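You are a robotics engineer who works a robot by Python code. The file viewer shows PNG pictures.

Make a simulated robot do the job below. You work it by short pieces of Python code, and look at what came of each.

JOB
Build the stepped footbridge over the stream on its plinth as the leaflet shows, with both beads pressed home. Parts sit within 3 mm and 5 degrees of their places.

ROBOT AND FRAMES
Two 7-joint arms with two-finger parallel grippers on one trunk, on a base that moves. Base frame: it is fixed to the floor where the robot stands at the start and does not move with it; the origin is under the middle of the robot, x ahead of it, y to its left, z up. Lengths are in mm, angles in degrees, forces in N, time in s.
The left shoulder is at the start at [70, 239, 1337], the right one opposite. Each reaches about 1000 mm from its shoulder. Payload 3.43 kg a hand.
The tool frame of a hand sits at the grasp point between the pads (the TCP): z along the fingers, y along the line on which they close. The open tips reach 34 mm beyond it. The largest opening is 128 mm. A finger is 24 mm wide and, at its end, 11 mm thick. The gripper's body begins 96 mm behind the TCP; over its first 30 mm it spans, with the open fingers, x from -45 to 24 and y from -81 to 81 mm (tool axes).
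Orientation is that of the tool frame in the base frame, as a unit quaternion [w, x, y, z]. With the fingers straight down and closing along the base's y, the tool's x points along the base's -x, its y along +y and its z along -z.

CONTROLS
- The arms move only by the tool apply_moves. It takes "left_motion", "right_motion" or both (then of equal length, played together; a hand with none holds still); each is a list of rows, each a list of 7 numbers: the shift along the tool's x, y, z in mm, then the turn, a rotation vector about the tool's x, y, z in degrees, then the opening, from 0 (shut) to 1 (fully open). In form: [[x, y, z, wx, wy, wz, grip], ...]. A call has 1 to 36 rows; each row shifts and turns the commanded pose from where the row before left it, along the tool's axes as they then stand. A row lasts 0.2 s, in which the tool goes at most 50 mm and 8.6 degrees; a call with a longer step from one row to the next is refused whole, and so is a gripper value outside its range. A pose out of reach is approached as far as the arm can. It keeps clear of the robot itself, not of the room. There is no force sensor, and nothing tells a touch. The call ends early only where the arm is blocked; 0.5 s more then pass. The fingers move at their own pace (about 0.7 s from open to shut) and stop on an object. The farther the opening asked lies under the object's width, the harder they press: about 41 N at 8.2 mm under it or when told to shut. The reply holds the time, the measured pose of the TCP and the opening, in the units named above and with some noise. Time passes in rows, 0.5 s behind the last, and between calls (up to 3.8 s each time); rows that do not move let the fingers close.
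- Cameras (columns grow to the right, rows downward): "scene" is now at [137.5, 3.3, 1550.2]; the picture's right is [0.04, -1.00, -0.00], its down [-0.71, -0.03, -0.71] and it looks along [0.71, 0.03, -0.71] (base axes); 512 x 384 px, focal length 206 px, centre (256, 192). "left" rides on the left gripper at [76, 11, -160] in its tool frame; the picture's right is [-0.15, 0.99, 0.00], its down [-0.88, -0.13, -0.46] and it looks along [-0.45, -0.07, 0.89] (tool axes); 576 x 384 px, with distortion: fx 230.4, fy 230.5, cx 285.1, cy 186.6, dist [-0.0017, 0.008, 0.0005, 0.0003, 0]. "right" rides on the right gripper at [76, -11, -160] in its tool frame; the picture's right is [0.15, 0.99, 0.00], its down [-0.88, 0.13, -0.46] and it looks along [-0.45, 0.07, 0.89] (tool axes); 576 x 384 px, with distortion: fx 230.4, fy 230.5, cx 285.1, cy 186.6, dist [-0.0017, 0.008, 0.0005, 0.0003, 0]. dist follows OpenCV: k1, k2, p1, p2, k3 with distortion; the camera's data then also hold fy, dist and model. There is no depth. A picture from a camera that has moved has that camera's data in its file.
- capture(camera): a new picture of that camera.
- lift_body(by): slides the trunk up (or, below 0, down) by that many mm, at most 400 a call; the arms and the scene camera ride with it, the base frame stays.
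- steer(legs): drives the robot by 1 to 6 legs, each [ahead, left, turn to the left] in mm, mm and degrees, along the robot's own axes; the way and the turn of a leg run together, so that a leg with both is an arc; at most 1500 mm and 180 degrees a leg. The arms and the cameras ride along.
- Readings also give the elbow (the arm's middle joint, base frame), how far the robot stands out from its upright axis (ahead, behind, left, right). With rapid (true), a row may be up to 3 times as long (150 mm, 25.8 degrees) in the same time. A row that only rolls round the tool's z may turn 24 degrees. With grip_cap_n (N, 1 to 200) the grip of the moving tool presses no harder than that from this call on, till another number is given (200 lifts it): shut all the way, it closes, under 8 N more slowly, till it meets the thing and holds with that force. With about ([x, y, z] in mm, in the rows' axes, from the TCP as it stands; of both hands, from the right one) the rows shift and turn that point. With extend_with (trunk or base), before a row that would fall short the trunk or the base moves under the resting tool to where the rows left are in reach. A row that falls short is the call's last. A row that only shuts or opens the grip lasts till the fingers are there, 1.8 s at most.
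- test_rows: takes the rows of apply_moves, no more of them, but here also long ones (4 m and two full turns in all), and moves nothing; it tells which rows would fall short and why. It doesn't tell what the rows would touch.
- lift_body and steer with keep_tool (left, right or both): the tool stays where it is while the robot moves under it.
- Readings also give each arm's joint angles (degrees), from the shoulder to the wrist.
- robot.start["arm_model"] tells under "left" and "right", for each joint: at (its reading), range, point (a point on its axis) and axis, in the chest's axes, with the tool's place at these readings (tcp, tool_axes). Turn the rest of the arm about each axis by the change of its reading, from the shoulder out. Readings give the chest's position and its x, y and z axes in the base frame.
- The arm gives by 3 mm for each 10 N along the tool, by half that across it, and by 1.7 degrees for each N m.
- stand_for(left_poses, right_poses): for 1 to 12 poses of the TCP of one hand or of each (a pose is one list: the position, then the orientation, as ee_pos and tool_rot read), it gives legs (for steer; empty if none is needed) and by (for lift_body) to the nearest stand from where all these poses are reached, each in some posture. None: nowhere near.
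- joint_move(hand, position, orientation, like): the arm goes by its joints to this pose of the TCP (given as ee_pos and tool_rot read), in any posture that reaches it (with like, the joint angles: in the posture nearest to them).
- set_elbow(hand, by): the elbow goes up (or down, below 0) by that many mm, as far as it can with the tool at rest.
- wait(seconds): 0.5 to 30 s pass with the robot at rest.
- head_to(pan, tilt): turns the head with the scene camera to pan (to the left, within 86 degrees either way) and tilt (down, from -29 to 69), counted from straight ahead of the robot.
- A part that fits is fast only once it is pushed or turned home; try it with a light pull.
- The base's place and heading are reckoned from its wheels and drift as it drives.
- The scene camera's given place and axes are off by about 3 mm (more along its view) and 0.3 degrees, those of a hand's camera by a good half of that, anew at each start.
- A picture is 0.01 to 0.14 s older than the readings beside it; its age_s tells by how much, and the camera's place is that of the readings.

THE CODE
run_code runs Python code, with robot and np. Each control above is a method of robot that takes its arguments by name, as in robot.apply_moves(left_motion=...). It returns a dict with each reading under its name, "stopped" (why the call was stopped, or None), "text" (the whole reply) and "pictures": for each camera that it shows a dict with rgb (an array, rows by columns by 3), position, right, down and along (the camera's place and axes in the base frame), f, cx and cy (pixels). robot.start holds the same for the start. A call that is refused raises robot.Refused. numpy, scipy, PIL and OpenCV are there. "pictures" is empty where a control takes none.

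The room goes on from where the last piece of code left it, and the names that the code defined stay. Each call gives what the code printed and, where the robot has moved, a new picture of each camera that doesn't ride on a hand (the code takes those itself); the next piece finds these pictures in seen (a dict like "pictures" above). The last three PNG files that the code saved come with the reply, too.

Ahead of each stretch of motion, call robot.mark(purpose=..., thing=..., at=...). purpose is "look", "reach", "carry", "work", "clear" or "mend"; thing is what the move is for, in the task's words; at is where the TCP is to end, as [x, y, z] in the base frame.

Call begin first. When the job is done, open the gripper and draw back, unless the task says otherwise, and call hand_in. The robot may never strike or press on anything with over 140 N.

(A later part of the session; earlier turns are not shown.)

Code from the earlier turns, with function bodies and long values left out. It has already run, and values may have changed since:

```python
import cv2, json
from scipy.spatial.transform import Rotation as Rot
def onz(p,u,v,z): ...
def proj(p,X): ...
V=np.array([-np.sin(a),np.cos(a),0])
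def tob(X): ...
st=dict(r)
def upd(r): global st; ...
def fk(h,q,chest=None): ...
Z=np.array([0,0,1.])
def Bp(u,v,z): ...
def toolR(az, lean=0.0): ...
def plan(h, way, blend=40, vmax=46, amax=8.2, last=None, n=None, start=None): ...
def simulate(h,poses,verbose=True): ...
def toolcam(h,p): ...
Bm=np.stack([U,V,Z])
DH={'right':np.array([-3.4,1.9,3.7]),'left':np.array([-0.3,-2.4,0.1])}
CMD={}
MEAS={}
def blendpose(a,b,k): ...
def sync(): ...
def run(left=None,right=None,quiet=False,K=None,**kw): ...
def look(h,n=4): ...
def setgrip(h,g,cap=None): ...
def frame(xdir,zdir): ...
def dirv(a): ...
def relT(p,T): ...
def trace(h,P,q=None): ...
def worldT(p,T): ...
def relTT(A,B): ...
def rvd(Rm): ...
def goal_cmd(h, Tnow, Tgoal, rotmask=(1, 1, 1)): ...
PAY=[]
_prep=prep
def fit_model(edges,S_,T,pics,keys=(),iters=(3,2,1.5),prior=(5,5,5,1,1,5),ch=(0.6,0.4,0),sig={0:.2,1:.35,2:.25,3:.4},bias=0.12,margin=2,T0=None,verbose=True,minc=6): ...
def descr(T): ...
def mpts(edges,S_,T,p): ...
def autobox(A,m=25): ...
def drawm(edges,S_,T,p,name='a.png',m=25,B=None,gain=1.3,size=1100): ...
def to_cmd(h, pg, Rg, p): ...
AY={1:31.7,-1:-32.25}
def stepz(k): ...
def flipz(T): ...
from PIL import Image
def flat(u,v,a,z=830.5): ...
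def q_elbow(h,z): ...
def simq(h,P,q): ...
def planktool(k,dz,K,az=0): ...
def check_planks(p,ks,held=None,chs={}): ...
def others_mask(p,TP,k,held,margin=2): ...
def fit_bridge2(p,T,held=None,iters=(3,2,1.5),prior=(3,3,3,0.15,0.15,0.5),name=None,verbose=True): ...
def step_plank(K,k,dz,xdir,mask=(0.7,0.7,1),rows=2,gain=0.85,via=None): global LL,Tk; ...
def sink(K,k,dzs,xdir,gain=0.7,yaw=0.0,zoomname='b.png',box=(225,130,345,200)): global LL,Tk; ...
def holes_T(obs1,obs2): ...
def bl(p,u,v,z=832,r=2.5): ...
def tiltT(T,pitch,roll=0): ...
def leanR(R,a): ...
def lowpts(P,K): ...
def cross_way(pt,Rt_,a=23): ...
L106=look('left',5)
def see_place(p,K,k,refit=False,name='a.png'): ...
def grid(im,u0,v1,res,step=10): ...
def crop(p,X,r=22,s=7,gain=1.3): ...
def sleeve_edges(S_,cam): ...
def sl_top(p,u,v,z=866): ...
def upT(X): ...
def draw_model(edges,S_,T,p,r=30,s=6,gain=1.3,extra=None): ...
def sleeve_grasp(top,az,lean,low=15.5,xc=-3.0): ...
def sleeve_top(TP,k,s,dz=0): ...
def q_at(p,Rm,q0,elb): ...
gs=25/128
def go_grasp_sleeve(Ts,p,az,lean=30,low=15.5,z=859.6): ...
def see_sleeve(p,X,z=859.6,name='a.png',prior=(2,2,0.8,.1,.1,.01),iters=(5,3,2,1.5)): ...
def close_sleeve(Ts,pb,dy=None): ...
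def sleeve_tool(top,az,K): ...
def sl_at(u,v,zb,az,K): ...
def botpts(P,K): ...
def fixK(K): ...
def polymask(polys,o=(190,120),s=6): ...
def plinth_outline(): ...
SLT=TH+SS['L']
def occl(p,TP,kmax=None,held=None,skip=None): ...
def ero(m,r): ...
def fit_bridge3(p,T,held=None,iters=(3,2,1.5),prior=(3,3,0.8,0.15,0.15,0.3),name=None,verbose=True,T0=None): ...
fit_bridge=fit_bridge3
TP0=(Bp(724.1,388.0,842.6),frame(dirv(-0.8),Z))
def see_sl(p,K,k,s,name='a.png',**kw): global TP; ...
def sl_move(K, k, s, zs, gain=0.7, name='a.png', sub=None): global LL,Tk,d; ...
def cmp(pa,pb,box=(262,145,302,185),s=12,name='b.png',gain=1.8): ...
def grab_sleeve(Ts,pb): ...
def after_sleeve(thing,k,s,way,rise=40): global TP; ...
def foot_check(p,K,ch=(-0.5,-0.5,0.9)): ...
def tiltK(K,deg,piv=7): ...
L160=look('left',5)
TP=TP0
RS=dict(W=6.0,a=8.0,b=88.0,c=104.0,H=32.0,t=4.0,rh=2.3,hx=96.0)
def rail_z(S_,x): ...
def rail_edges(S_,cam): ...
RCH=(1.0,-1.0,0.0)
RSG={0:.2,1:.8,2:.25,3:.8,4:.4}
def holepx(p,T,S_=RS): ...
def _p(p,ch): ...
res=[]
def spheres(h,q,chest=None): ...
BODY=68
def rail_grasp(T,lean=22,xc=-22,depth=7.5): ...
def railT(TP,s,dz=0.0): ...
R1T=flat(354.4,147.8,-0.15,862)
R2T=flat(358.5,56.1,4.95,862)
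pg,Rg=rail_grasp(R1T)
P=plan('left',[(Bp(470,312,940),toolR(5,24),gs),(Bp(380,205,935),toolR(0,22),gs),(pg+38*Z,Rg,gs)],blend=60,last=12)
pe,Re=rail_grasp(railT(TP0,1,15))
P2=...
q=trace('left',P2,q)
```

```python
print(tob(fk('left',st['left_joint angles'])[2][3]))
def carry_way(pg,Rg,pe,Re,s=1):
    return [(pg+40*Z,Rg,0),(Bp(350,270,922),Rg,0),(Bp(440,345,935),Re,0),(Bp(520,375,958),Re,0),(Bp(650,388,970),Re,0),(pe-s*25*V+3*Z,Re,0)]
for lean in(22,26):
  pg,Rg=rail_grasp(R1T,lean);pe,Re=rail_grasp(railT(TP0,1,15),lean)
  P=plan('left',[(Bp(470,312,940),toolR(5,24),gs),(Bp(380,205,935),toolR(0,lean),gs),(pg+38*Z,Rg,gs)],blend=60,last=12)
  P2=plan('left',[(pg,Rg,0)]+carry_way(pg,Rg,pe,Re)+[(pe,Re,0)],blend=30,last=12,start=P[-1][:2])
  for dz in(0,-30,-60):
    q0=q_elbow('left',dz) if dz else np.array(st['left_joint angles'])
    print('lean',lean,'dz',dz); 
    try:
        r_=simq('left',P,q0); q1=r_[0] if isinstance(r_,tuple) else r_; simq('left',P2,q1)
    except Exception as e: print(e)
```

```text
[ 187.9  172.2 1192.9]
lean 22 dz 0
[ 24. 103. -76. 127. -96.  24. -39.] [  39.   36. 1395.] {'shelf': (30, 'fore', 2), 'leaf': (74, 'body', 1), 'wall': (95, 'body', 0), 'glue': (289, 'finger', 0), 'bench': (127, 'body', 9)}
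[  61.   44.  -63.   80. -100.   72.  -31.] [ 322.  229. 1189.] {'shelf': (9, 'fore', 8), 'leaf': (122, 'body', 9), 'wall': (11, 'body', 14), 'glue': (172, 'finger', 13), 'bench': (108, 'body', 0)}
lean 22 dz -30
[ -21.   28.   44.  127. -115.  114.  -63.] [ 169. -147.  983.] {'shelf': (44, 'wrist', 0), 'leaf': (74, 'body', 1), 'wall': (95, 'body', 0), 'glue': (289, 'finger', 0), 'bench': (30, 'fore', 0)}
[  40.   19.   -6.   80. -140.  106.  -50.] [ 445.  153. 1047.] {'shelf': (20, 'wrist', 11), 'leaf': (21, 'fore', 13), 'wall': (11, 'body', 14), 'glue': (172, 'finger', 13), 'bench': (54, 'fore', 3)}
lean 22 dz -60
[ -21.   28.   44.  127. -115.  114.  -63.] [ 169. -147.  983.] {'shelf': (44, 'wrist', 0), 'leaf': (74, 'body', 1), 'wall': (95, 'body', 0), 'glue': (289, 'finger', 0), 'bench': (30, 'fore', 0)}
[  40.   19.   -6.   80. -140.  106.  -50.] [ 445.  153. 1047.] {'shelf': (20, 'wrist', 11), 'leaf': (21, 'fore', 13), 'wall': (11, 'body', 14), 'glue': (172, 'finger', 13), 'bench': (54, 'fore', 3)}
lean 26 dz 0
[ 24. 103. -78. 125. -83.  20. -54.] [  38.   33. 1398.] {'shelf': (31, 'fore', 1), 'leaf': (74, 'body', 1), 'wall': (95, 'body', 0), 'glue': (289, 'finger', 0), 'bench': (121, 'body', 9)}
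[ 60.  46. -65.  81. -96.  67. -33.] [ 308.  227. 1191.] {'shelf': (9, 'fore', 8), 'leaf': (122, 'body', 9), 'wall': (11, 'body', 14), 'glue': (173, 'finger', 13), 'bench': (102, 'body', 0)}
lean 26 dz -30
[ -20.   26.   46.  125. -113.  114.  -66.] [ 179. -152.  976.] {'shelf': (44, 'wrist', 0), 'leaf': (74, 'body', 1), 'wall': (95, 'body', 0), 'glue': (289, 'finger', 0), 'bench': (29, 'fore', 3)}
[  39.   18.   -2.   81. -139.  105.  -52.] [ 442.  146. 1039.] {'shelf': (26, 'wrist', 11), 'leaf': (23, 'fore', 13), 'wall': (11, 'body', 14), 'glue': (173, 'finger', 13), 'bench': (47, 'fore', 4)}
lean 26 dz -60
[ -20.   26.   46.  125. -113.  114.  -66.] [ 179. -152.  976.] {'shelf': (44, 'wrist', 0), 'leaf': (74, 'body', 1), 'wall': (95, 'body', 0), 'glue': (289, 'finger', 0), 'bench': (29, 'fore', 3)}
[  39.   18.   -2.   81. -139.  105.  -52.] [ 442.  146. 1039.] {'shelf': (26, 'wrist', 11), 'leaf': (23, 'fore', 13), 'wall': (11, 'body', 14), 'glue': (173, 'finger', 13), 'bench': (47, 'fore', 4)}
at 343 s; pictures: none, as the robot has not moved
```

```python
for lean in(22,):
  pg,Rg=rail_grasp(R1T,lean);pe,Re=rail_grasp(railT(TP0,1,15),lean)
  P=plan('left',[(Bp(470,312,940),toolR(5,24),gs),(Bp(380,205,935),toolR(0,lean),gs),(pg+38*Z,Rg,gs)],blend=60,last=12)
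  P2=plan('left',[(pg,Rg,0)]+carry_way(pg,Rg,pe,Re)+[(pe,Re,0)],blend=30,last=12,start=P[-1][:2])
  for z_ in(1193,1165,1140):
    q0=q_elbow('left',z_); print('z',z_)
    q1=simq('left',P,q0); simq('left',P2,q1)
# second rail and the beads, from the same posture
for z_ in(1193,1165,1140):
    q0=q_elbow('left',z_); print('R2, z',z_)
    pg,Rg=rail_grasp(R2T,22);pe,Re=rail_grasp(railT(TP0,-1,15),22)
    P=plan('left',[(Bp(470,312,940),toolR(5,24),gs),(Bp(380,205,935),toolR(5,22),gs),(pg+38*Z,Rg,gs),(pg,Rg,gs)],blend=30,last=12)
    q1=simq('left',P,q0)
```

```text
z 1193
[ 24. 103. -76. 127. -96.  24. -39.] [  39.   36. 1395.] {'shelf': (30, 'fore', 2), 'leaf': (74, 'body', 1), 'wall': (95, 'body', 0), 'glue': (289, 'finger', 0), 'bench': (127, 'body', 9)}
[  61.   44.  -63.   80. -100.   72.  -31.] [ 322.  229. 1189.] {'shelf': (9, 'fore', 8), 'leaf': (122, 'body', 9), 'wall': (11, 'body', 14), 'glue': (172, 'finger', 13), 'bench': (108, 'body', 0)}
z 1165
[ 12. 103. -66. 127. -96.  21. -38.] [  48.   48. 1407.] {'shelf': (39, 'fore', 2), 'leaf': (74, 'body', 1), 'wall': (95, 'body', 0), 'glue': (289, 'finger', 0), 'bench': (127, 'body', 9)}
[  57.   43.  -56.   80. -104.   77.  -32.] [ 328.  222. 1168.] {'shelf': (21, 'wrist', 11), 'leaf': (122, 'body', 9), 'wall': (11, 'body', 14), 'glue': (172, 'finger', 13), 'bench': (108, 'body', 0)}
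z 1140
[  2. 105. -59. 127. -96.  17. -38.] [  57.   61. 1418.] {'shelf': (46, 'wrist', 0), 'leaf': (74, 'body', 1), 'wall': (95, 'body', 0), 'glue': (289, 'finger', 0), 'bench': (127, 'body', 9)}
[  54.   41.  -50.   80. -107.   80.  -33.] [ 334.  216. 1152.] {'shelf': (21, 'wrist', 11), 'leaf': (122, 'body', 9), 'wall': (11, 'body', 14), 'glue': (172, 'finger', 13), 'bench': (108, 'body', 0)}
R2, z 1193
[  36.  101. -103.  136. -149.   21.    9.] [  29.   23. 1369.] {'shelf': (30, 'fore', 2), 'leaf': (74, 'body', 1), 'wall': (95, 'body', 0), 'glue': (290, 'finger', 0), 'bench': (89, 'body', 11)}
R2, z 1165
[  29.  100.  -97.  136. -153.   20.   13.] [  33.   30. 1373.] {'shelf': (39, 'fore', 2), 'leaf': (74, 'body', 1), 'wall': (95, 'body', 0), 'glue': (290, 'finger', 0), 'bench': (89, 'body', 11)}
R2, z 1140
[  24.  100.  -92.  136. -155.   19.   16.] [  36.   36. 1375.] {'shelf': (46, 'wrist', 0), 'leaf': (74, 'body', 1), 'wall': (95, 'body', 0), 'glue': (290, 'finger', 0), 'bench': (89, 'body', 11)}
at 343 s; pictures: none, as the robot has not moved
```

```python
LEANR=19
pg,Rg=rail_grasp(R1T,LEANR)
robot.mark(purpose='reach',thing='red rail',at=list(map(float,pg)))
r=upd(robot.set_elbow(hand='left',by=-25)); sync()
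print(tob(MEAS['left'][0]),tob(CMD['left'][0]),tob(fk('left',st['left_joint angles'])[2][3]))
P=plan('left',[(Bp(470,312,940),toolR(5,22),gs),(Bp(380,205,932),toolR(0,LEANR),gs),(pg+30*Z,Rg,gs)],blend=60,last=10)
q,w=simulate('left',P)
assert min(v[0] for v in w.values())>15
run(left=P+[P[-1]])
L168=look('left',5)
T=fit_model(rail_edges,RS,R1T,[L168],(),prior=(3,3,1,0.3,0.3,1),ch=RCH,sig=RSG,iters=(5,3,2,1.5),minc=4,margin=2); print(descr(T))
R1a=T
drawm(rail_edges,RS,T,L168,'a.png',m=25,size=1200)
Image.fromarray(cv2.resize(L168['rgb'],None,fx=2,fy=2,interpolation=cv2.INTER_CUBIC)).save('b.png')
```

```text
[582.1 348.7 951.1] [582.6 348.6 949.5] [ 190.8  165.8 1175.7]
left 10 rows; end q [  18.  102.  -70.  128. -103.   27.  -31.] elbow [  44.   45. 1391.] {'shelf': (34, 'fore', 2), 'leaf': (74, 'body', 1), 'wall': (95, 'body', 0), 'glue': (290, 'finger', 0), 'bench': (124, 'body', 9)}
left err [-2.98  1.5   0.74] [-0.3   0.21 -0.31] w 24.6 t 347.1
left tcp [322.  148.8 911.9] tips [333.  148.6 879.7] w 24.6 q [  13.  102.  -66.  127. -102.   26.  -32.] elbow [  47.   49. 1396.] {'shelf': (118, 'fore'), 'leaf': (170, 'cam'), 'wall': (283, 'body'), 'glue': (538, 'cam'), 'bench': (123, 'body')}
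fit n [128] med 0.24 sd [0.1  0.05 0.25 0.12 0.11 0.03]
[354.55 147.34 862.12] dir -0.23 pitch 0.19 roll -0.05
at 347 s; pictures: scene, a.png, b.png
```

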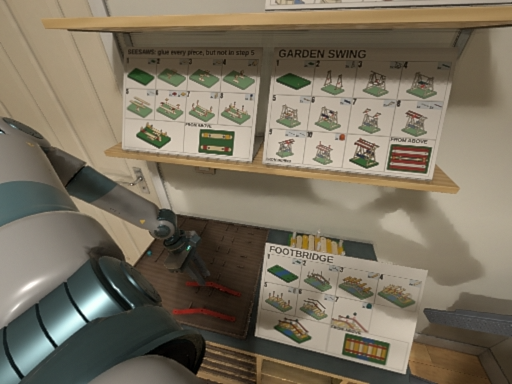

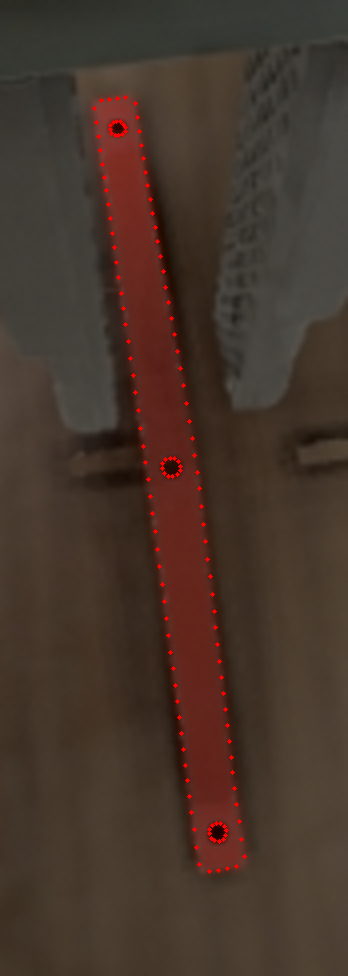

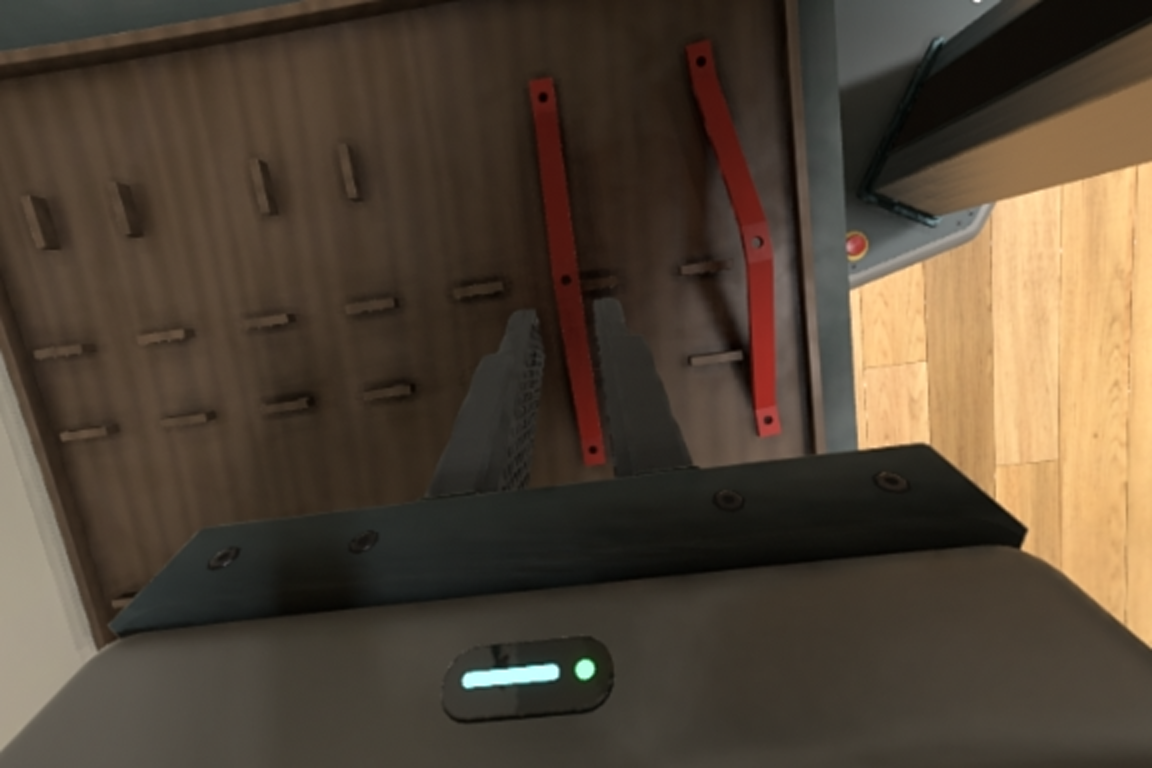

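```python
def level(T):
    x=Bm@T[1][:,0]; return T[0],frame(dirv(np.degrees(np.arctan2(x[1],x[0]))),Z)
R2b=fit_model(rail_edges,RS,R2T,[L168],(),prior=(3,3,1,0.3,0.3,1),ch=RCH,sig=RSG,iters=(5,3,2,1.5),minc=4,margin=2); print(descr(R2b))
pg,Rg=rail_grasp(level(R1a),LEANR,xc=-20,depth=8)
K=relTT((pg,Rg),level(R1a)); tc=toolcam('left',L168)
print(proj(tc,np.array([[-96,0,-32],[0,0,0],[96,0,-32.],[105,0,-32]])@K[1].T+K[0]),DH['left'])
pc,Rc=to_cmd('left',pg,Rg,L168)
P=plan('left',[(pc+14*Z,Rc,gs),(pc,Rc,gs)],last=5,blend=5)
run(left=P+[P[-1]],quiet=True,K=0)
L169=look('left',6)
T=fit_model(rail_edges,RS,R1a,[L169],(),prior=(3,3,1,0.3,0.3,1),ch=RCH,sig=RSG,iters=(4,3,2,1.5),minc=4,margin=1); print(descr(T))
R1c=T; Kb=relT(L169,T); print('in tool',Kb[0],'wanted',K[0],rvd(Kb[1]@K[1].T))
drawm(rail_edges,RS,T,L169,'a.png',m=25,size=1200)
```

```text
fit n [182] med 0.46 sd [0.1  0.09 0.2  0.13 0.1  0.04]
[358.33  56.17 862.34] dir 5.19 pitch 0.18 roll -0.13
[[297.3 238.6]
 [282.4 143.7]
 [269.9  39.9]
 [268.5  29.4]] [-0.3 -2.4  0.1]
left err [0.79 0.36 0.21] [ 0.09 -0.16  0.15] w 24.6 t 348.9
fit n [112] med 0.25 sd [0.09 0.06 0.6  0.13 0.19 0.04]
[354.24 147.33 861.99] dir -0.22 pitch 0.15 roll -0.02
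in tool [18.2 -0.  27.4] wanted [20.5  0.  28. ] [-0.3 -0.1  0.2]
at 349 s; pictures: scene, a.png
```

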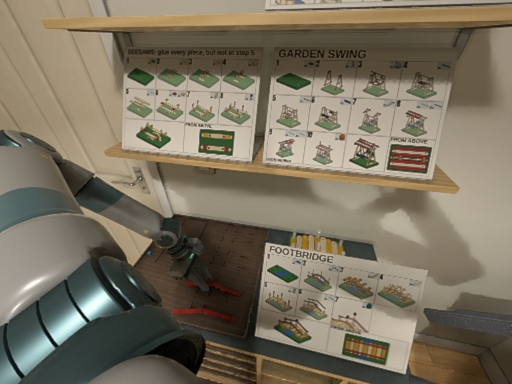

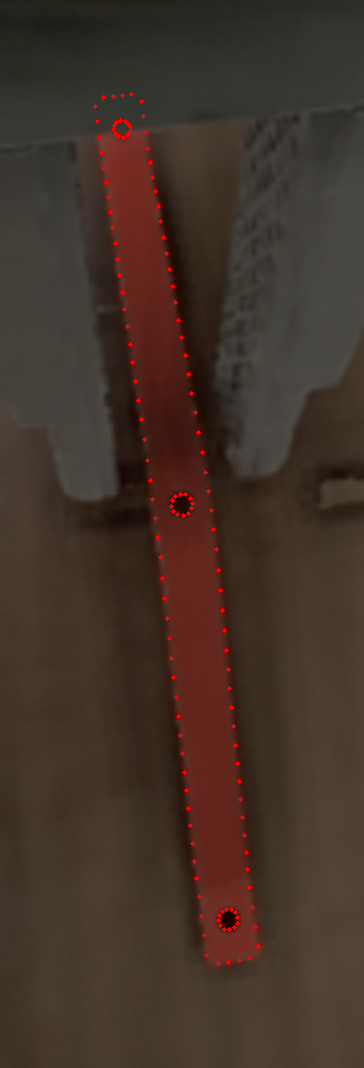

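```python
p0,R0=CMD['left']; p1=p0-3.0*R0[:,0]
run(left=[(p1,R0,gs*0.85),(p1,R0,gs*0.85)],quiet=True,K=0)
L170=look('left',6)
T=fit_model(rail_edges,RS,R1c,[L170],(),prior=(3,3,0.6,0.2,0.2,1),ch=RCH,sig=RSG,iters=(3,2,1.5),minc=4,margin=1); print(descr(T))
R1d=T; Kb=relT(L170,T); print('in tool',Kb[0])
assert Kb[0][0]>19.5 and abs(Kb[0][1])<1.2
```

```text
left err [1.3  0.69 1.19] [-0.01 -0.18  0.15] w 21.7 t 349.6
fit n [114] med 0.3 sd [0.1  0.06 0.61 0.12 0.18 0.03]
[354.69 147.26 862.94] dir -0.22 pitch 0.26 roll -0.00
in tool [21.1  0.3 27.4]
at 350 s; pictures: scene
```

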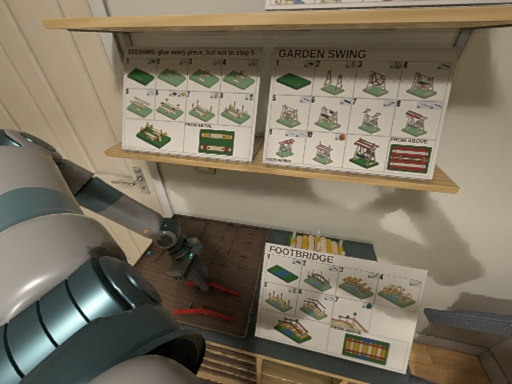

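```python
setgrip('left',0.0,25)
L171=look('left',6)
def rail_inhand(p,K,prior=(1,1,0.5,0.5,0.3,0.5),name='a.png'):
    T=fit_model(rail_edges,RS,worldT(p,K),[p],(),prior=prior,ch=RCH,sig=RSG,iters=(3,2,1.5),minc=4,margin=0)
    K2=relT(p,T)
    with np.printoptions(precision=2): print(descr(T),'| K',K2[0],'change',K2[0]-K[0],rvd(K[1].T@K2[1]),'w',st['left_width'])
    if name: drawm(rail_edges,RS,T,p,name,m=25,size=1200)
    return K2
KR=rail_inhand(L171,Kb)
```

```text
left err [0.86 0.48 0.8 ] [-0.16 -0.21  0.26] w 11.1 t 350.5
fit n [88] med 0.29 sd [0.09 0.06 0.43 0.15 0.15 0.04]
[354.2  147.25 862.55] dir 0.15 pitch 0.31 roll 0.09 | K [21.05  0.15 27.36] change [-0.05 -0.19 -0.  ] [ 0.25 -0.02  0.26] w 11.1
at 350 s; pictures: scene, a.png
```

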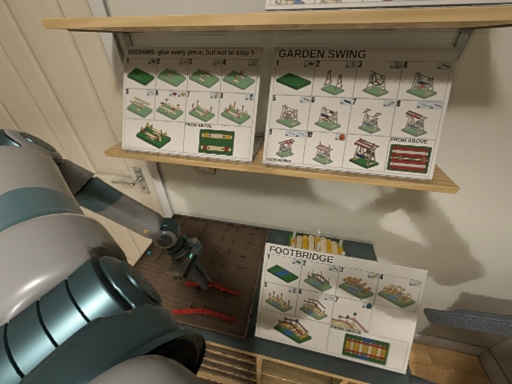

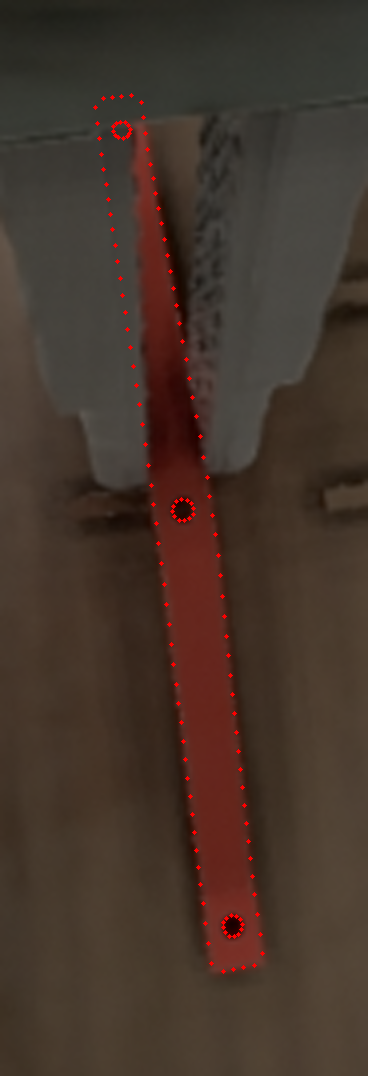

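```python
KR=relT(L171,level(worldT(L171,KR)))
RP=[np.array([[sg*x,y,z] for x,z in((0,0),(8,0),(0,-4),(88,-32),(105,-32),(105,-36),(88,-36)) for y in(-6.3,6.3)]) for sg in(-1,1)]
PAY[:]=[KR[0]+KR[1]@np.array(a) for a in((105,0,-34.),(-105,0,-34.),(50,0,-18.))]
def rail_at(pose_,K): return pose_[0]+pose_[1]@K[0],pose_[1]@K[1]
def rail_tool(T,K):
    R_=T[1]@K[1].T; return T[0]-R_@K[0],R_
pe,Re=rail_tool(railT(TP0,1,17.5),KR); pe=pe-14*V
p0,R0=CMD['left']
P=plan('left',[(p0+36*Z,R0,0),(Bp(350,270,926),R0,0),(Bp(440,355,940),Re,0),(Bp(500,384,958),Re,0),(Bp(650,390,972),Re,0),(pe,Re,0)],blend=28,last=8)
q=trace('left',P)
for p_ in P:
    T=rail_at(p_,KR); print(tob(T[0]+T[1]@[105,0,-36]).round(),tob(T[0]+T[1]@[-105,0,-36]).round())
```

```text
0 [324. 147. 900.] [  13.  100.  -66.  127. -107.   25.  -28.]  [  46.   53. 1381.] {}
1 [330. 176. 919.] [ 15. 100. -62. 125. -97.  30. -35.]  [  46.   53. 1383.] {}
2 [340. 220. 922.] [ 18.  96. -58. 119. -91.  37. -41.]  [  49.   61. 1358.] {}
3 [351. 263. 926.] [ 21.  91. -54. 113. -87.  44. -44.]  [  55.   72. 1328.] {'shelf': (44, 'fore')}
4 [379. 297. 930.] [ 26.  85. -51. 108. -89.  53. -43.]  [  69.   88. 1290.] {'shelf': (30, 'fore')}
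5 [411. 328. 936.] [ 31.  79. -50. 104. -91.  60. -42.]  [  92.  108. 1255.] {'shelf': (23, 'fore')}
6 [445. 356. 942.] [ 37.  73. -50.  99. -93.  66. -41.]  [ 121.  130. 1227.] {'shelf': (21, 'fore')}
7 [484. 376. 953.] [ 42.  67. -50.  96. -95.  71. -39.]  [ 152.  152. 1209.] {'shelf': (20, 'fore'), 'wall': (56, 'body')}
8 [527. 385. 961.] [ 46.  62. -51.  95. -98.  74. -36.]  [ 185.  171. 1195.] {'shelf': (23, 'fore'), 'wall': (46, 'body')}
9 [572. 387. 965.] [  49.   57.  -52.   94. -101.   76.  -33.]  [ 219.  186. 1183.] {'shelf': (24, 'wrist'), 'wall': (45, 'body')}
10 [616. 389. 969.] [  52.   52.  -53.   92. -103.   78.  -30.]  [ 255.  201. 1175.] {'shelf': (20, 'wrist'), 'wall': (43, 'body')}
11 [654. 393. 970.] [  54.   47.  -55.   89. -105.   79.  -28.]  [ 290.  211. 1169.] {'shelf': (18, 'wrist'), 'wall': (38, 'body')}
12 [676. 399. 968.] [  55.   44.  -55.   86. -106.   80.  -29.]  [ 312.  217. 1167.] {'shelf': (20, 'wrist'), 'wall': (32, 'body')}
13 [688. 404. 967.] [  56.   43.  -56.   83. -106.   80.  -29.]  [ 325.  220. 1166.] {'shelf': (22, 'wrist'), 'wall': (28, 'body')}
14 [696. 406. 965.] [  57.   42.  -56.   82. -106.   80.  -29.]  [ 333.  221. 1165.] {'shelf': (23, 'wrist'), 'wall': (25, 'body')}
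[458. 147. 845.] [248. 147. 846.]
[464. 176. 863.] [254. 176. 864.]
[473. 219. 867.] [263. 220. 868.]
[485. 262. 870.] [275. 263. 871.]
[513. 296. 875.] [303. 298. 876.]
[545. 326. 881.] [335. 329. 881.]
[579. 354. 887.] [369. 357. 887.]
[618. 374. 898.] [408. 377. 898.]
[661. 383. 906.] [451. 386. 906.]
[706. 385. 910.] [496. 388. 910.]
[750. 387. 914.] [540. 390. 914.]
[788. 391. 915.] [578. 394. 915.]
[810. 397. 913.] [600. 400. 913.]
[822. 402. 912.] [612. 405. 912.]
[830. 404. 911.] [620. 407. 911.]
at 350 s; pictures: none, as the robot has not moved
```

```python
P=plan('left',[(p0+36*Z,R0,0),(Bp(348,270,927),R0,0),(Bp(420,362,944),Re,0),(Bp(480,388,962),Re,0),(Bp(650,390,972),Re,0),(pe,Re,0)],blend=28,last=8)
q,w=simulate('left',P)
assert min(v[0] for v in w.values())>=10
robot.mark(purpose='carry',thing='red rail',at=list(map(float,rail_tool(railT(TP0,1,0),KR)[0])))
run(left=P+[P[-1]])
L172=look('left',6)
KR2=rail_inhand(L172,KR,name=None)
Tk=worldT(L172,KR2); TP=fit_bridge(L172,TP0,held=(Tk,RP))
def see_rail(p,K,s,name='a.png'):
    global TP
    Tk=worldT(p,K); TP=fit_bridge(p,TP,held=(Tk,RP))
    rel=relTT(TP,Tk); D=[]
    for k in(-4,0,4):
        D.append(rel[0]+rel[1]@np.array([24*k,0,-8*abs(k)-4.0])-np.array([24*k,AY[s],stepz(k)+50]))
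    D=np.array(D)
    with np.printoptions(precision=2,suppress=True): print('holes off the tips',D.tolist() and D,'turn',rvd(rel[1]))
    tips=np.array([TP[0]+TP[1]@np.array([24*k,AY[s],stepz(k)+50]) for k in(-4,0,4)])
    A=mpts(rail_edges,RS,Tk,p); bx=autobox(np.vstack([A,p['bpts']]),10)
    ims=[]
    for k in(4,0):
        c=Tk[0]+Tk[1]@np.array([24*k,0,-8*abs(k)]); im,(x0,y0)=crop(p,c,32,9,1.4)
        for u,v in A: cv2.circle(im,(int(round((u-x0+.5)*9-.5)),int(round((v-y0+.5)*9-.5))),1,(255,255,0),-1)
        for u,v in proj(p,tips): cv2.circle(im,(int(round((u-x0+.5)*9-.5)),int(round((v-y0+.5)*9-.5))),3,(0,120,255),-1)
        ims.append(im)
    Image.fromarray(np.hstack(ims)).save(name)
    return Tk,D
Tk,D=see_rail(L172,KR2,1)
Image.fromarray(cv2.resize(L172['rgb'],None,fx=2.5,fy=2.5,interpolation=cv2.INTER_CUBIC)).save('b.png')
```

```text
left 15 rows; end q [  57.   41.  -56.   82. -106.   80.  -29.] elbow [ 334.  221. 1165.] {'shelf': (14, 'fore', 6), 'leaf': (132, 'body', 9), 'wall': (25, 'body', 14), 'glue': (170, 'finger', 14), 'bench': (111, 'body', 0), 'pay-leaf': (65, 'load', 2)}
left err [ 3.19  0.55 -0.22] [0.08 0.09 0.24] w 11.1 t 354.0
left tcp [697.6 406.6 965.3] tips [708.8 406.5 933.2] w 11.1 q [  55.   41.  -53.   83. -108.   81.  -29.] elbow [ 334.  220. 1157.] {'shelf': (21, 'wrist'), 'leaf': (129, 'fore'), 'wall': (26, 'body'), 'glue': (170, 'finger'), 'bench': (177, 'body'), 'pay-leaf': (190, 'load')}
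fit n [89] med 0.88 sd [0.3  0.09 0.59 0.2  0.25 0.04]
[727.75 406.2  946.01] dir -0.39 pitch 0.14 roll -0.00 | K [20.98  0.34 27.68] change [-0.07  0.19  0.32] [-0.08 -0.23  0.17] w 11.1
bridge n [102   4  20  31  13  23   7  13  14   7] med 0.34 [725.62 387.95 842.83] dir -0.74 pitch 0.22 roll 0.06 sd [0.07 0.05 0.21 0.04]
bridge n [102   4  20  31  13  23   7  13  14   7] med 0.34 [725.62 387.95 842.83] dir -0.74 pitch 0.22 roll 0.06 sd [0.07 0.05 0.21 0.04]
holes off the tips [[  2.24 -13.95   5.29]
 [  2.28 -13.32   5.15]
 [  2.23 -12.75   5.02]] turn [-0.06  0.08  0.36]
at 354 s; pictures: scene, a.png, b.png
```

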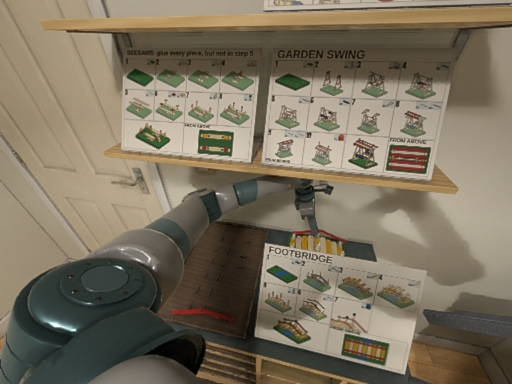

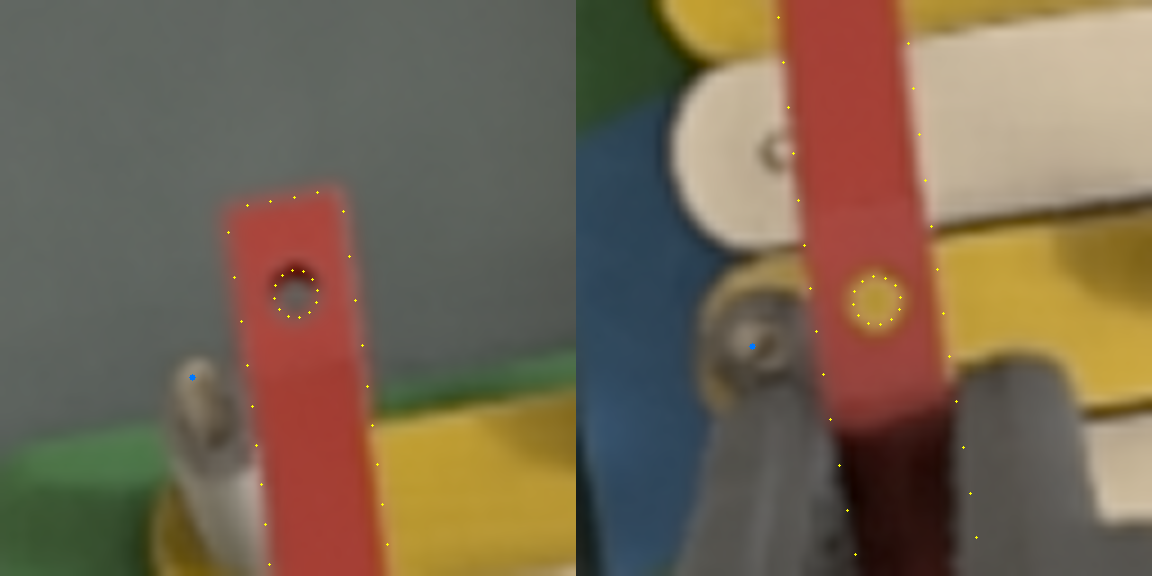

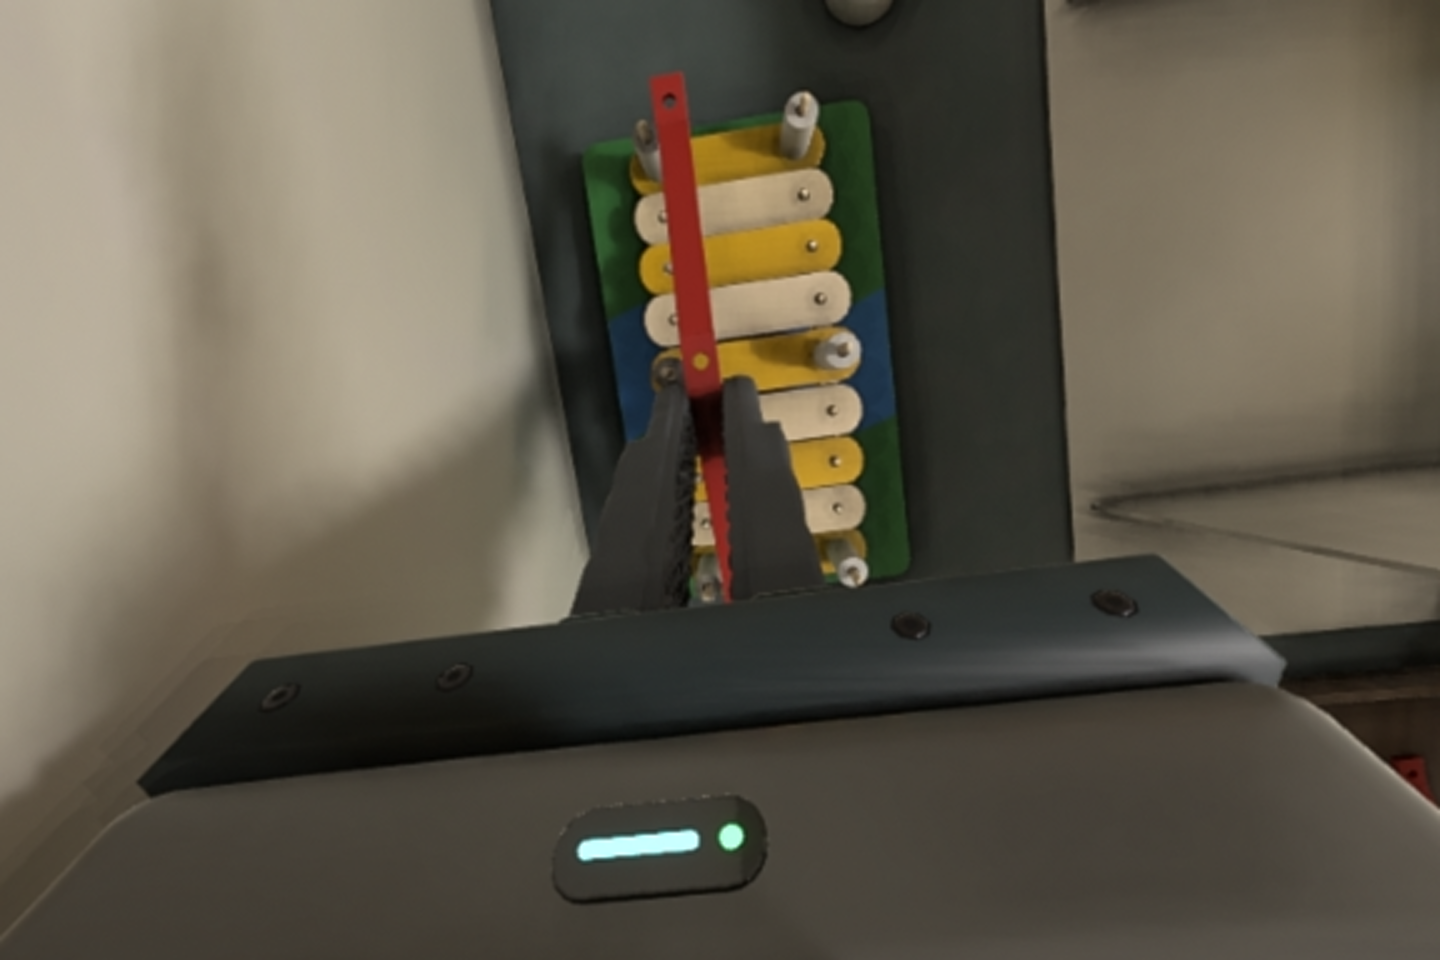

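```python
def circ(c,r,Ra=np.eye(3),n=12): return np.array([c+r*(np.cos(a)*Ra[:,0]+np.sin(a)*Ra[:,1]) for a in np.linspace(0,2*np.pi,n,endpoint=False)])
def post_tiles(p,TP,name,ks=((4,1),(0,1),(-4,1),(4,-1),(0,-1),(-4,-1)),r=14,s=16,gain=1.6):
    ims=[]
    for k,s_ in ks:
        c=TP[0]+TP[1]@np.array([24*k,AY[s_],stepz(k)+SLT]); im,(x0,y0)=crop(p,c+4*Z,r,s,gain)
        for X,col in((circ(c,6.45,n=16),(255,0,0)),(circ(c+10*Z,2,n=8),(0,120,255))):
            for u,v in proj(p,X): cv2.circle(im,(int(round((u-x0+.5)*s-.5)),int(round((v-y0+.5)*s-.5))),2,col,-1)
        ims.append(im)
    h=len(ims)//2
    Image.fromarray(np.vstack([np.hstack(ims[:h]),np.hstack(ims[h:])])).save(name)
post_tiles(L172,TP,'a.png')
for ch in((1,-1,0),(0.8,-1.3,0.4),(0.5,-1.0,0.3)):
    T=fit_model(rail_edges,RS,worldT(L172,KR),[L172],(),prior=(1,1,0.3,0.3,0.2,0.5),ch=ch,sig=RSG,iters=(2,1.5),minc=4,margin=0)
    K2=relT(L172,T); print(ch,(K2[0]-KR[0]).round(2),rvd(KR[1].T@K2[1]).round(2), [(proj(L172,(T[0]+T[1]@np.array(a))[None])-proj(L172,(worldT(L172,KR)[0]+worldT(L172,KR)[1]@np.array(a))[None])).round(2) for a in((0,0,0.),(96,0,-32.))])
Tk,D=see_rail(L172,KR,1,'b.png')
```

```text
fit n [89] med 0.89 sd [0.25 0.08 0.31 0.18 0.18 0.04]
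(1, -1, 0) [0.  0.2 0.1] [-0.1 -0.1  0.2] [array([[ 0.2, -0.1]]), array([[-0.1, -0.2]])]
fit n [89] med 0.84 sd [0.21 0.07 0.31 0.16 0.16 0.04]
(0.8, -1.3, 0.4) [-0.   0.2  0.1] [-0.  -0.1  0.2] [array([[ 0.2, -0. ]]), array([[-0.1, -0.1]])]
fit n [89] med 0.95 sd [0.2  0.07 0.31 0.16 0.16 0.04]
(0.5, -1.0, 0.3) [-0.1  0.1  0.1] [-0.1 -0.1  0.2] [array([[0.2, 0. ]]), array([[-0.1, -0. ]])]
bridge n [102   4  20  31  13  23   7  13  14   7] med 0.34 [725.62 387.95 842.83] dir -0.74 pitch 0.22 roll 0.06 sd [0.07 0.05 0.21 0.04]
holes off the tips [[  2.05 -13.42   6.  ]
 [  2.22 -13.12   5.48]
 [  2.05 -12.81   4.96]] turn [0.02 0.31 0.18]
at 354 s; pictures: a.png, b.png
```

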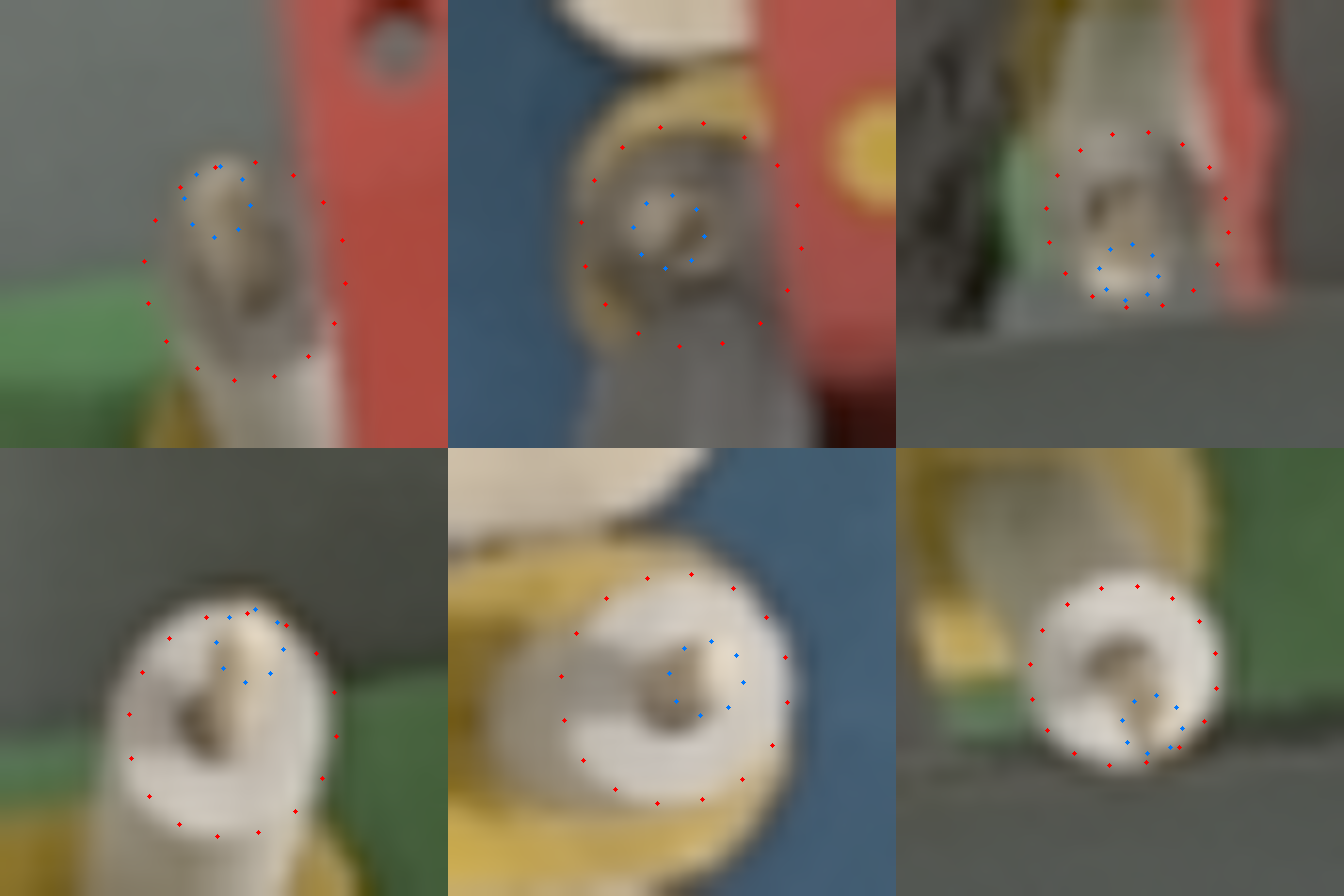

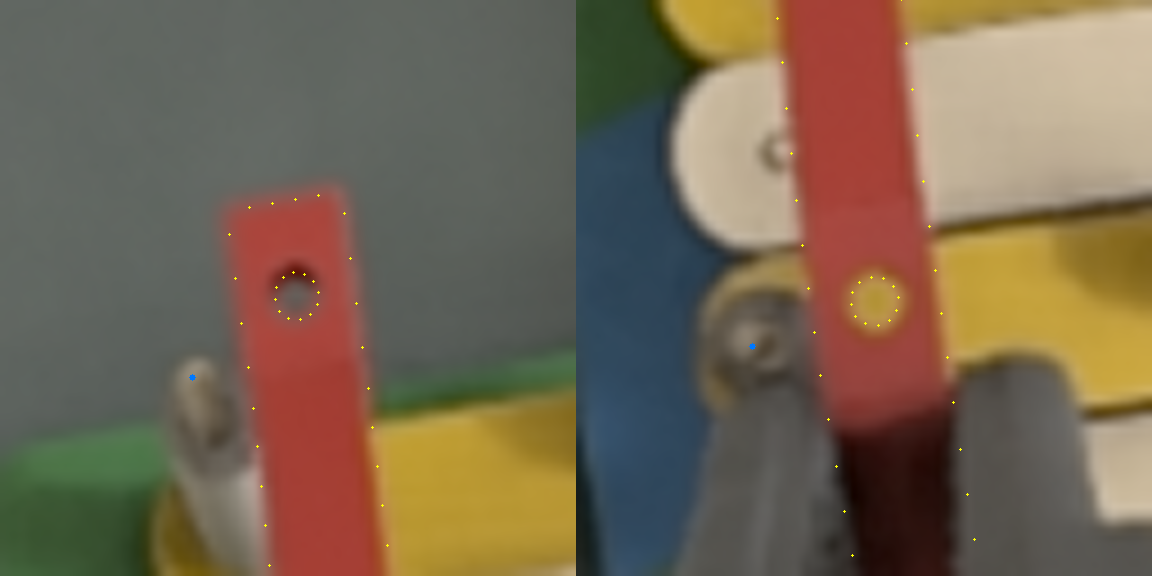

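```python
KRm=blendpose(KR,KR2,0.7)
def rail_goal(Tk,s,z,gain=0.85,rg=0.8):
    G=railT(TP,s,50-SLT+z); rel=relTT(TP,Tk); g=relTT(TP,G)
    pos=rel[0]+np.array([gain,gain,1.0])*(g[0]-rel[0]); Rr=Rot.from_rotvec(np.radians(rvd(rel[1]))*(1-rg)).as_matrix()
    return goal_cmd('left',Tk,(TP[0]+TP[1]@pos,TP[1]@Rr))
Tk,D=see_rail(L172,KRm,1,'c.png')
pc,Rc=rail_goal(Tk,1,2.6,gain=0.97,rg=0.9); p0,R0=CMD['left']; print(tob(p0),tob(pc),Bm@rvd(Rc@R0.T))
dz=(pc-p0)@Z; lat=pc-p0-dz*Z
P=[(p0+f_*lat+h_*dz*Z,Rc,0.0) for f_,h_ in((0.35,0),(0.65,0.1),(0.87,0.4),(1,0.8),(1,1),(1,1))]
run(left=P,quiet=True,K=0)
L173=look('left',6)
K_=rail_inhand(L173,KRm,name=None)
Tk,D=see_rail(L173,KRm,1)
Image.fromarray(cv2.resize(L173['rgb'],None,fx=2.5,fy=2.5,interpolation=cv2.INTER_CUBIC)).save('b.png')
```

```text
bridge n [102   4  20  31  13  23   7  13  14   7] med 0.34 [725.62 387.95 842.83] dir -0.74 pitch 0.22 roll 0.06 sd [0.07 0.05 0.21 0.04]
holes off the tips [[  2.18 -13.79   5.5 ]
 [  2.26 -13.26   5.25]
 [  2.18 -12.77   5.  ]] turn [-0.04  0.15  0.31]
[697.6 406.6 965.3] [695.5 419.6 962.6] [ 0.  -0.1 -0.3]
left err [-0.49  0.74  1.07] [-0.02  0.24 -0.16] w 11.1 t 355.8
fit n [88] med 0.44 sd [0.16 0.07 0.45 0.16 0.17 0.04]
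[723.78 419.78 944.51] dir -1.01 pitch 0.12 roll -0.07 | K [20.91  0.02 27.56] change [-0.09 -0.26 -0.02] [-0.06 -0.11 -0.04] w 11.1
bridge n [103   4  17  24  15  28   7   7   7   7] med 0.28 [723.7  387.93 842.23] dir -0.71 pitch 0.22 roll 0.12 sd [0.07 0.06 0.21 0.04]
holes off the tips [[ 0.02  0.45  4.58]
 [ 0.14  0.09  4.22]
 [ 0.02 -0.41  3.87]] turn [-0.12  0.21 -0.25]
at 356 s; pictures: scene, c.png, a.png, b.png
```

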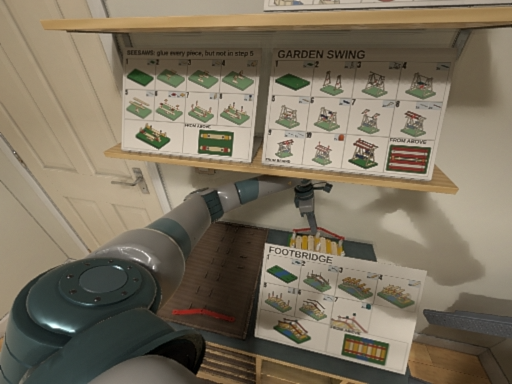

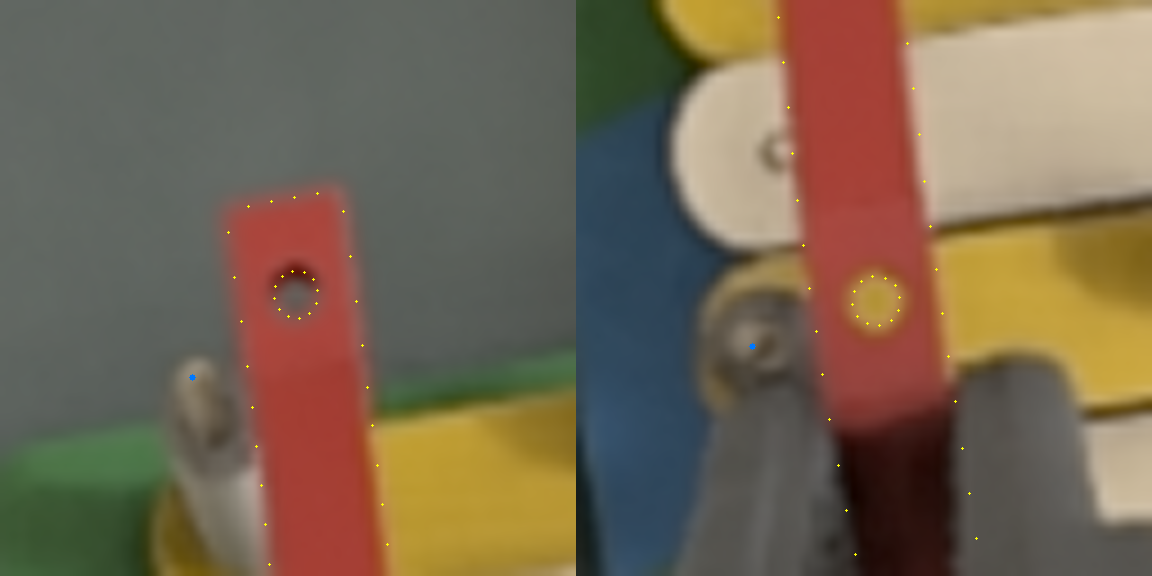

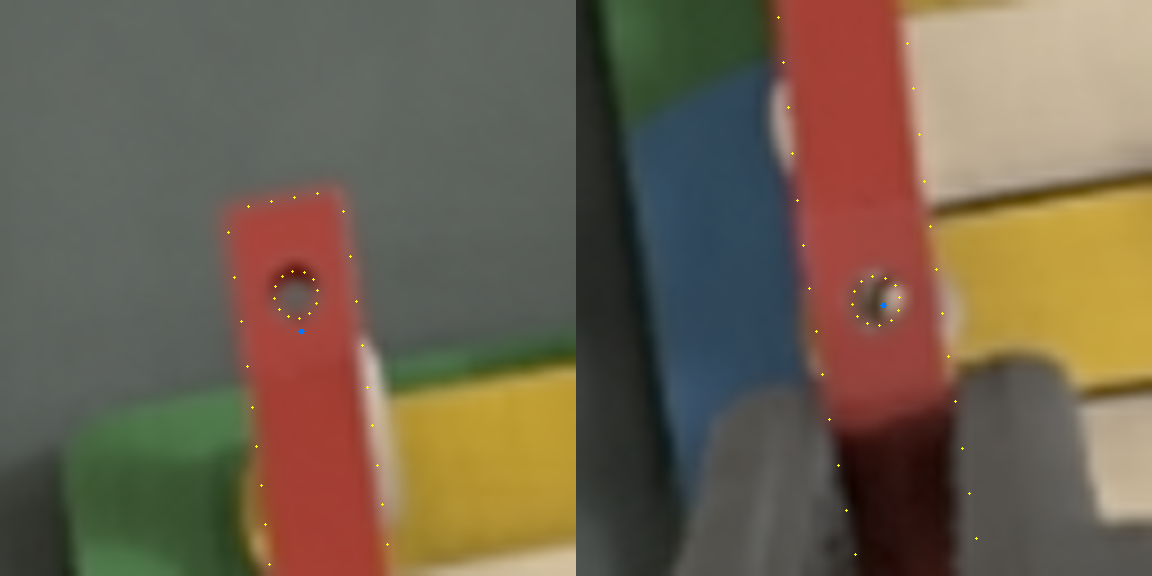

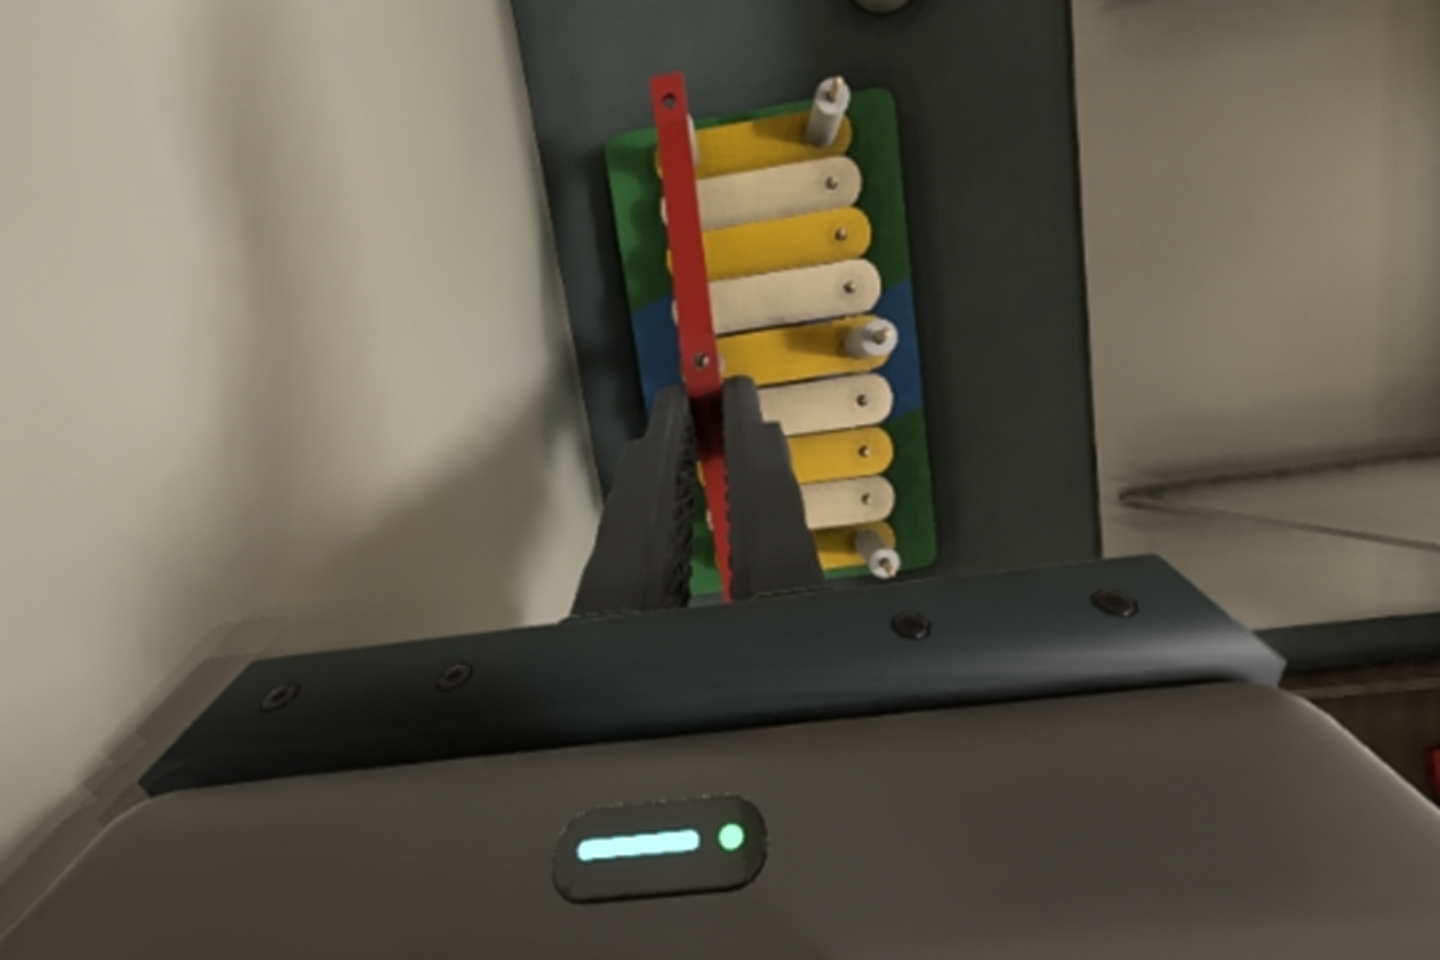

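```python
KRm=blendpose(KRm,K_,0.6)
Tk,D=see_rail(L173,KRm,1,'c.png')
def rail_move(K,s,zs,gain=0.8,rg=0.8,lim=None):
    global Tk,D,LL
    pc,Rc=rail_goal(Tk,s,zs[-1],gain=gain,rg=rg)
    P=[(pc+(z-zs[-1])*Z,Rc,0.0) for z in zs]
    run(left=P,quiet=True,K=0)
    LL=look('left',6); K2=rail_inhand(LL,K,name=None); Tk,D=see_rail(LL,K,s)
    return LL,K2
L174,K_=rail_move(KRm,1,[2.6,1.2,1.2])
```

```text
bridge n [103   4  17  24  15  28   7   7   7   7] med 0.28 [723.7  387.93 842.23] dir -0.71 pitch 0.22 roll 0.12 sd [0.07 0.06 0.21 0.04]
holes off the tips [[ 0.01  0.62  4.46]
 [ 0.09  0.24  4.22]
 [ 0.01 -0.32  3.98]] turn [-0.16  0.14 -0.28]
left err [-1.48 -0.45  0.53] [-0.17  0.36 -0.38] w 11.1 t 356.6
fit n [88] med 0.61 sd [0.16 0.07 0.46 0.18 0.17 0.04]
[722.63 418.21 940.83] dir -1.02 pitch 0.21 roll -0.13 | K [20.84  0.05 27.61] change [-0.11 -0.08  0.04] [-0.07 -0.14 -0.03] w 11.1
bridge n [104   4  16  24  15  28   7   8   7   7] med 0.3 [723.48 387.15 841.64] dir -0.74 pitch 0.19 roll 0.10 sd [0.07 0.06 0.21 0.04]
holes off the tips [[-0.9  -0.22  1.42]
 [-0.83 -0.56  1.21]
 [-0.91 -1.08  1.  ]] turn [-0.17  0.13 -0.26]
at 357 s; pictures: scene, c.png, a.png
```

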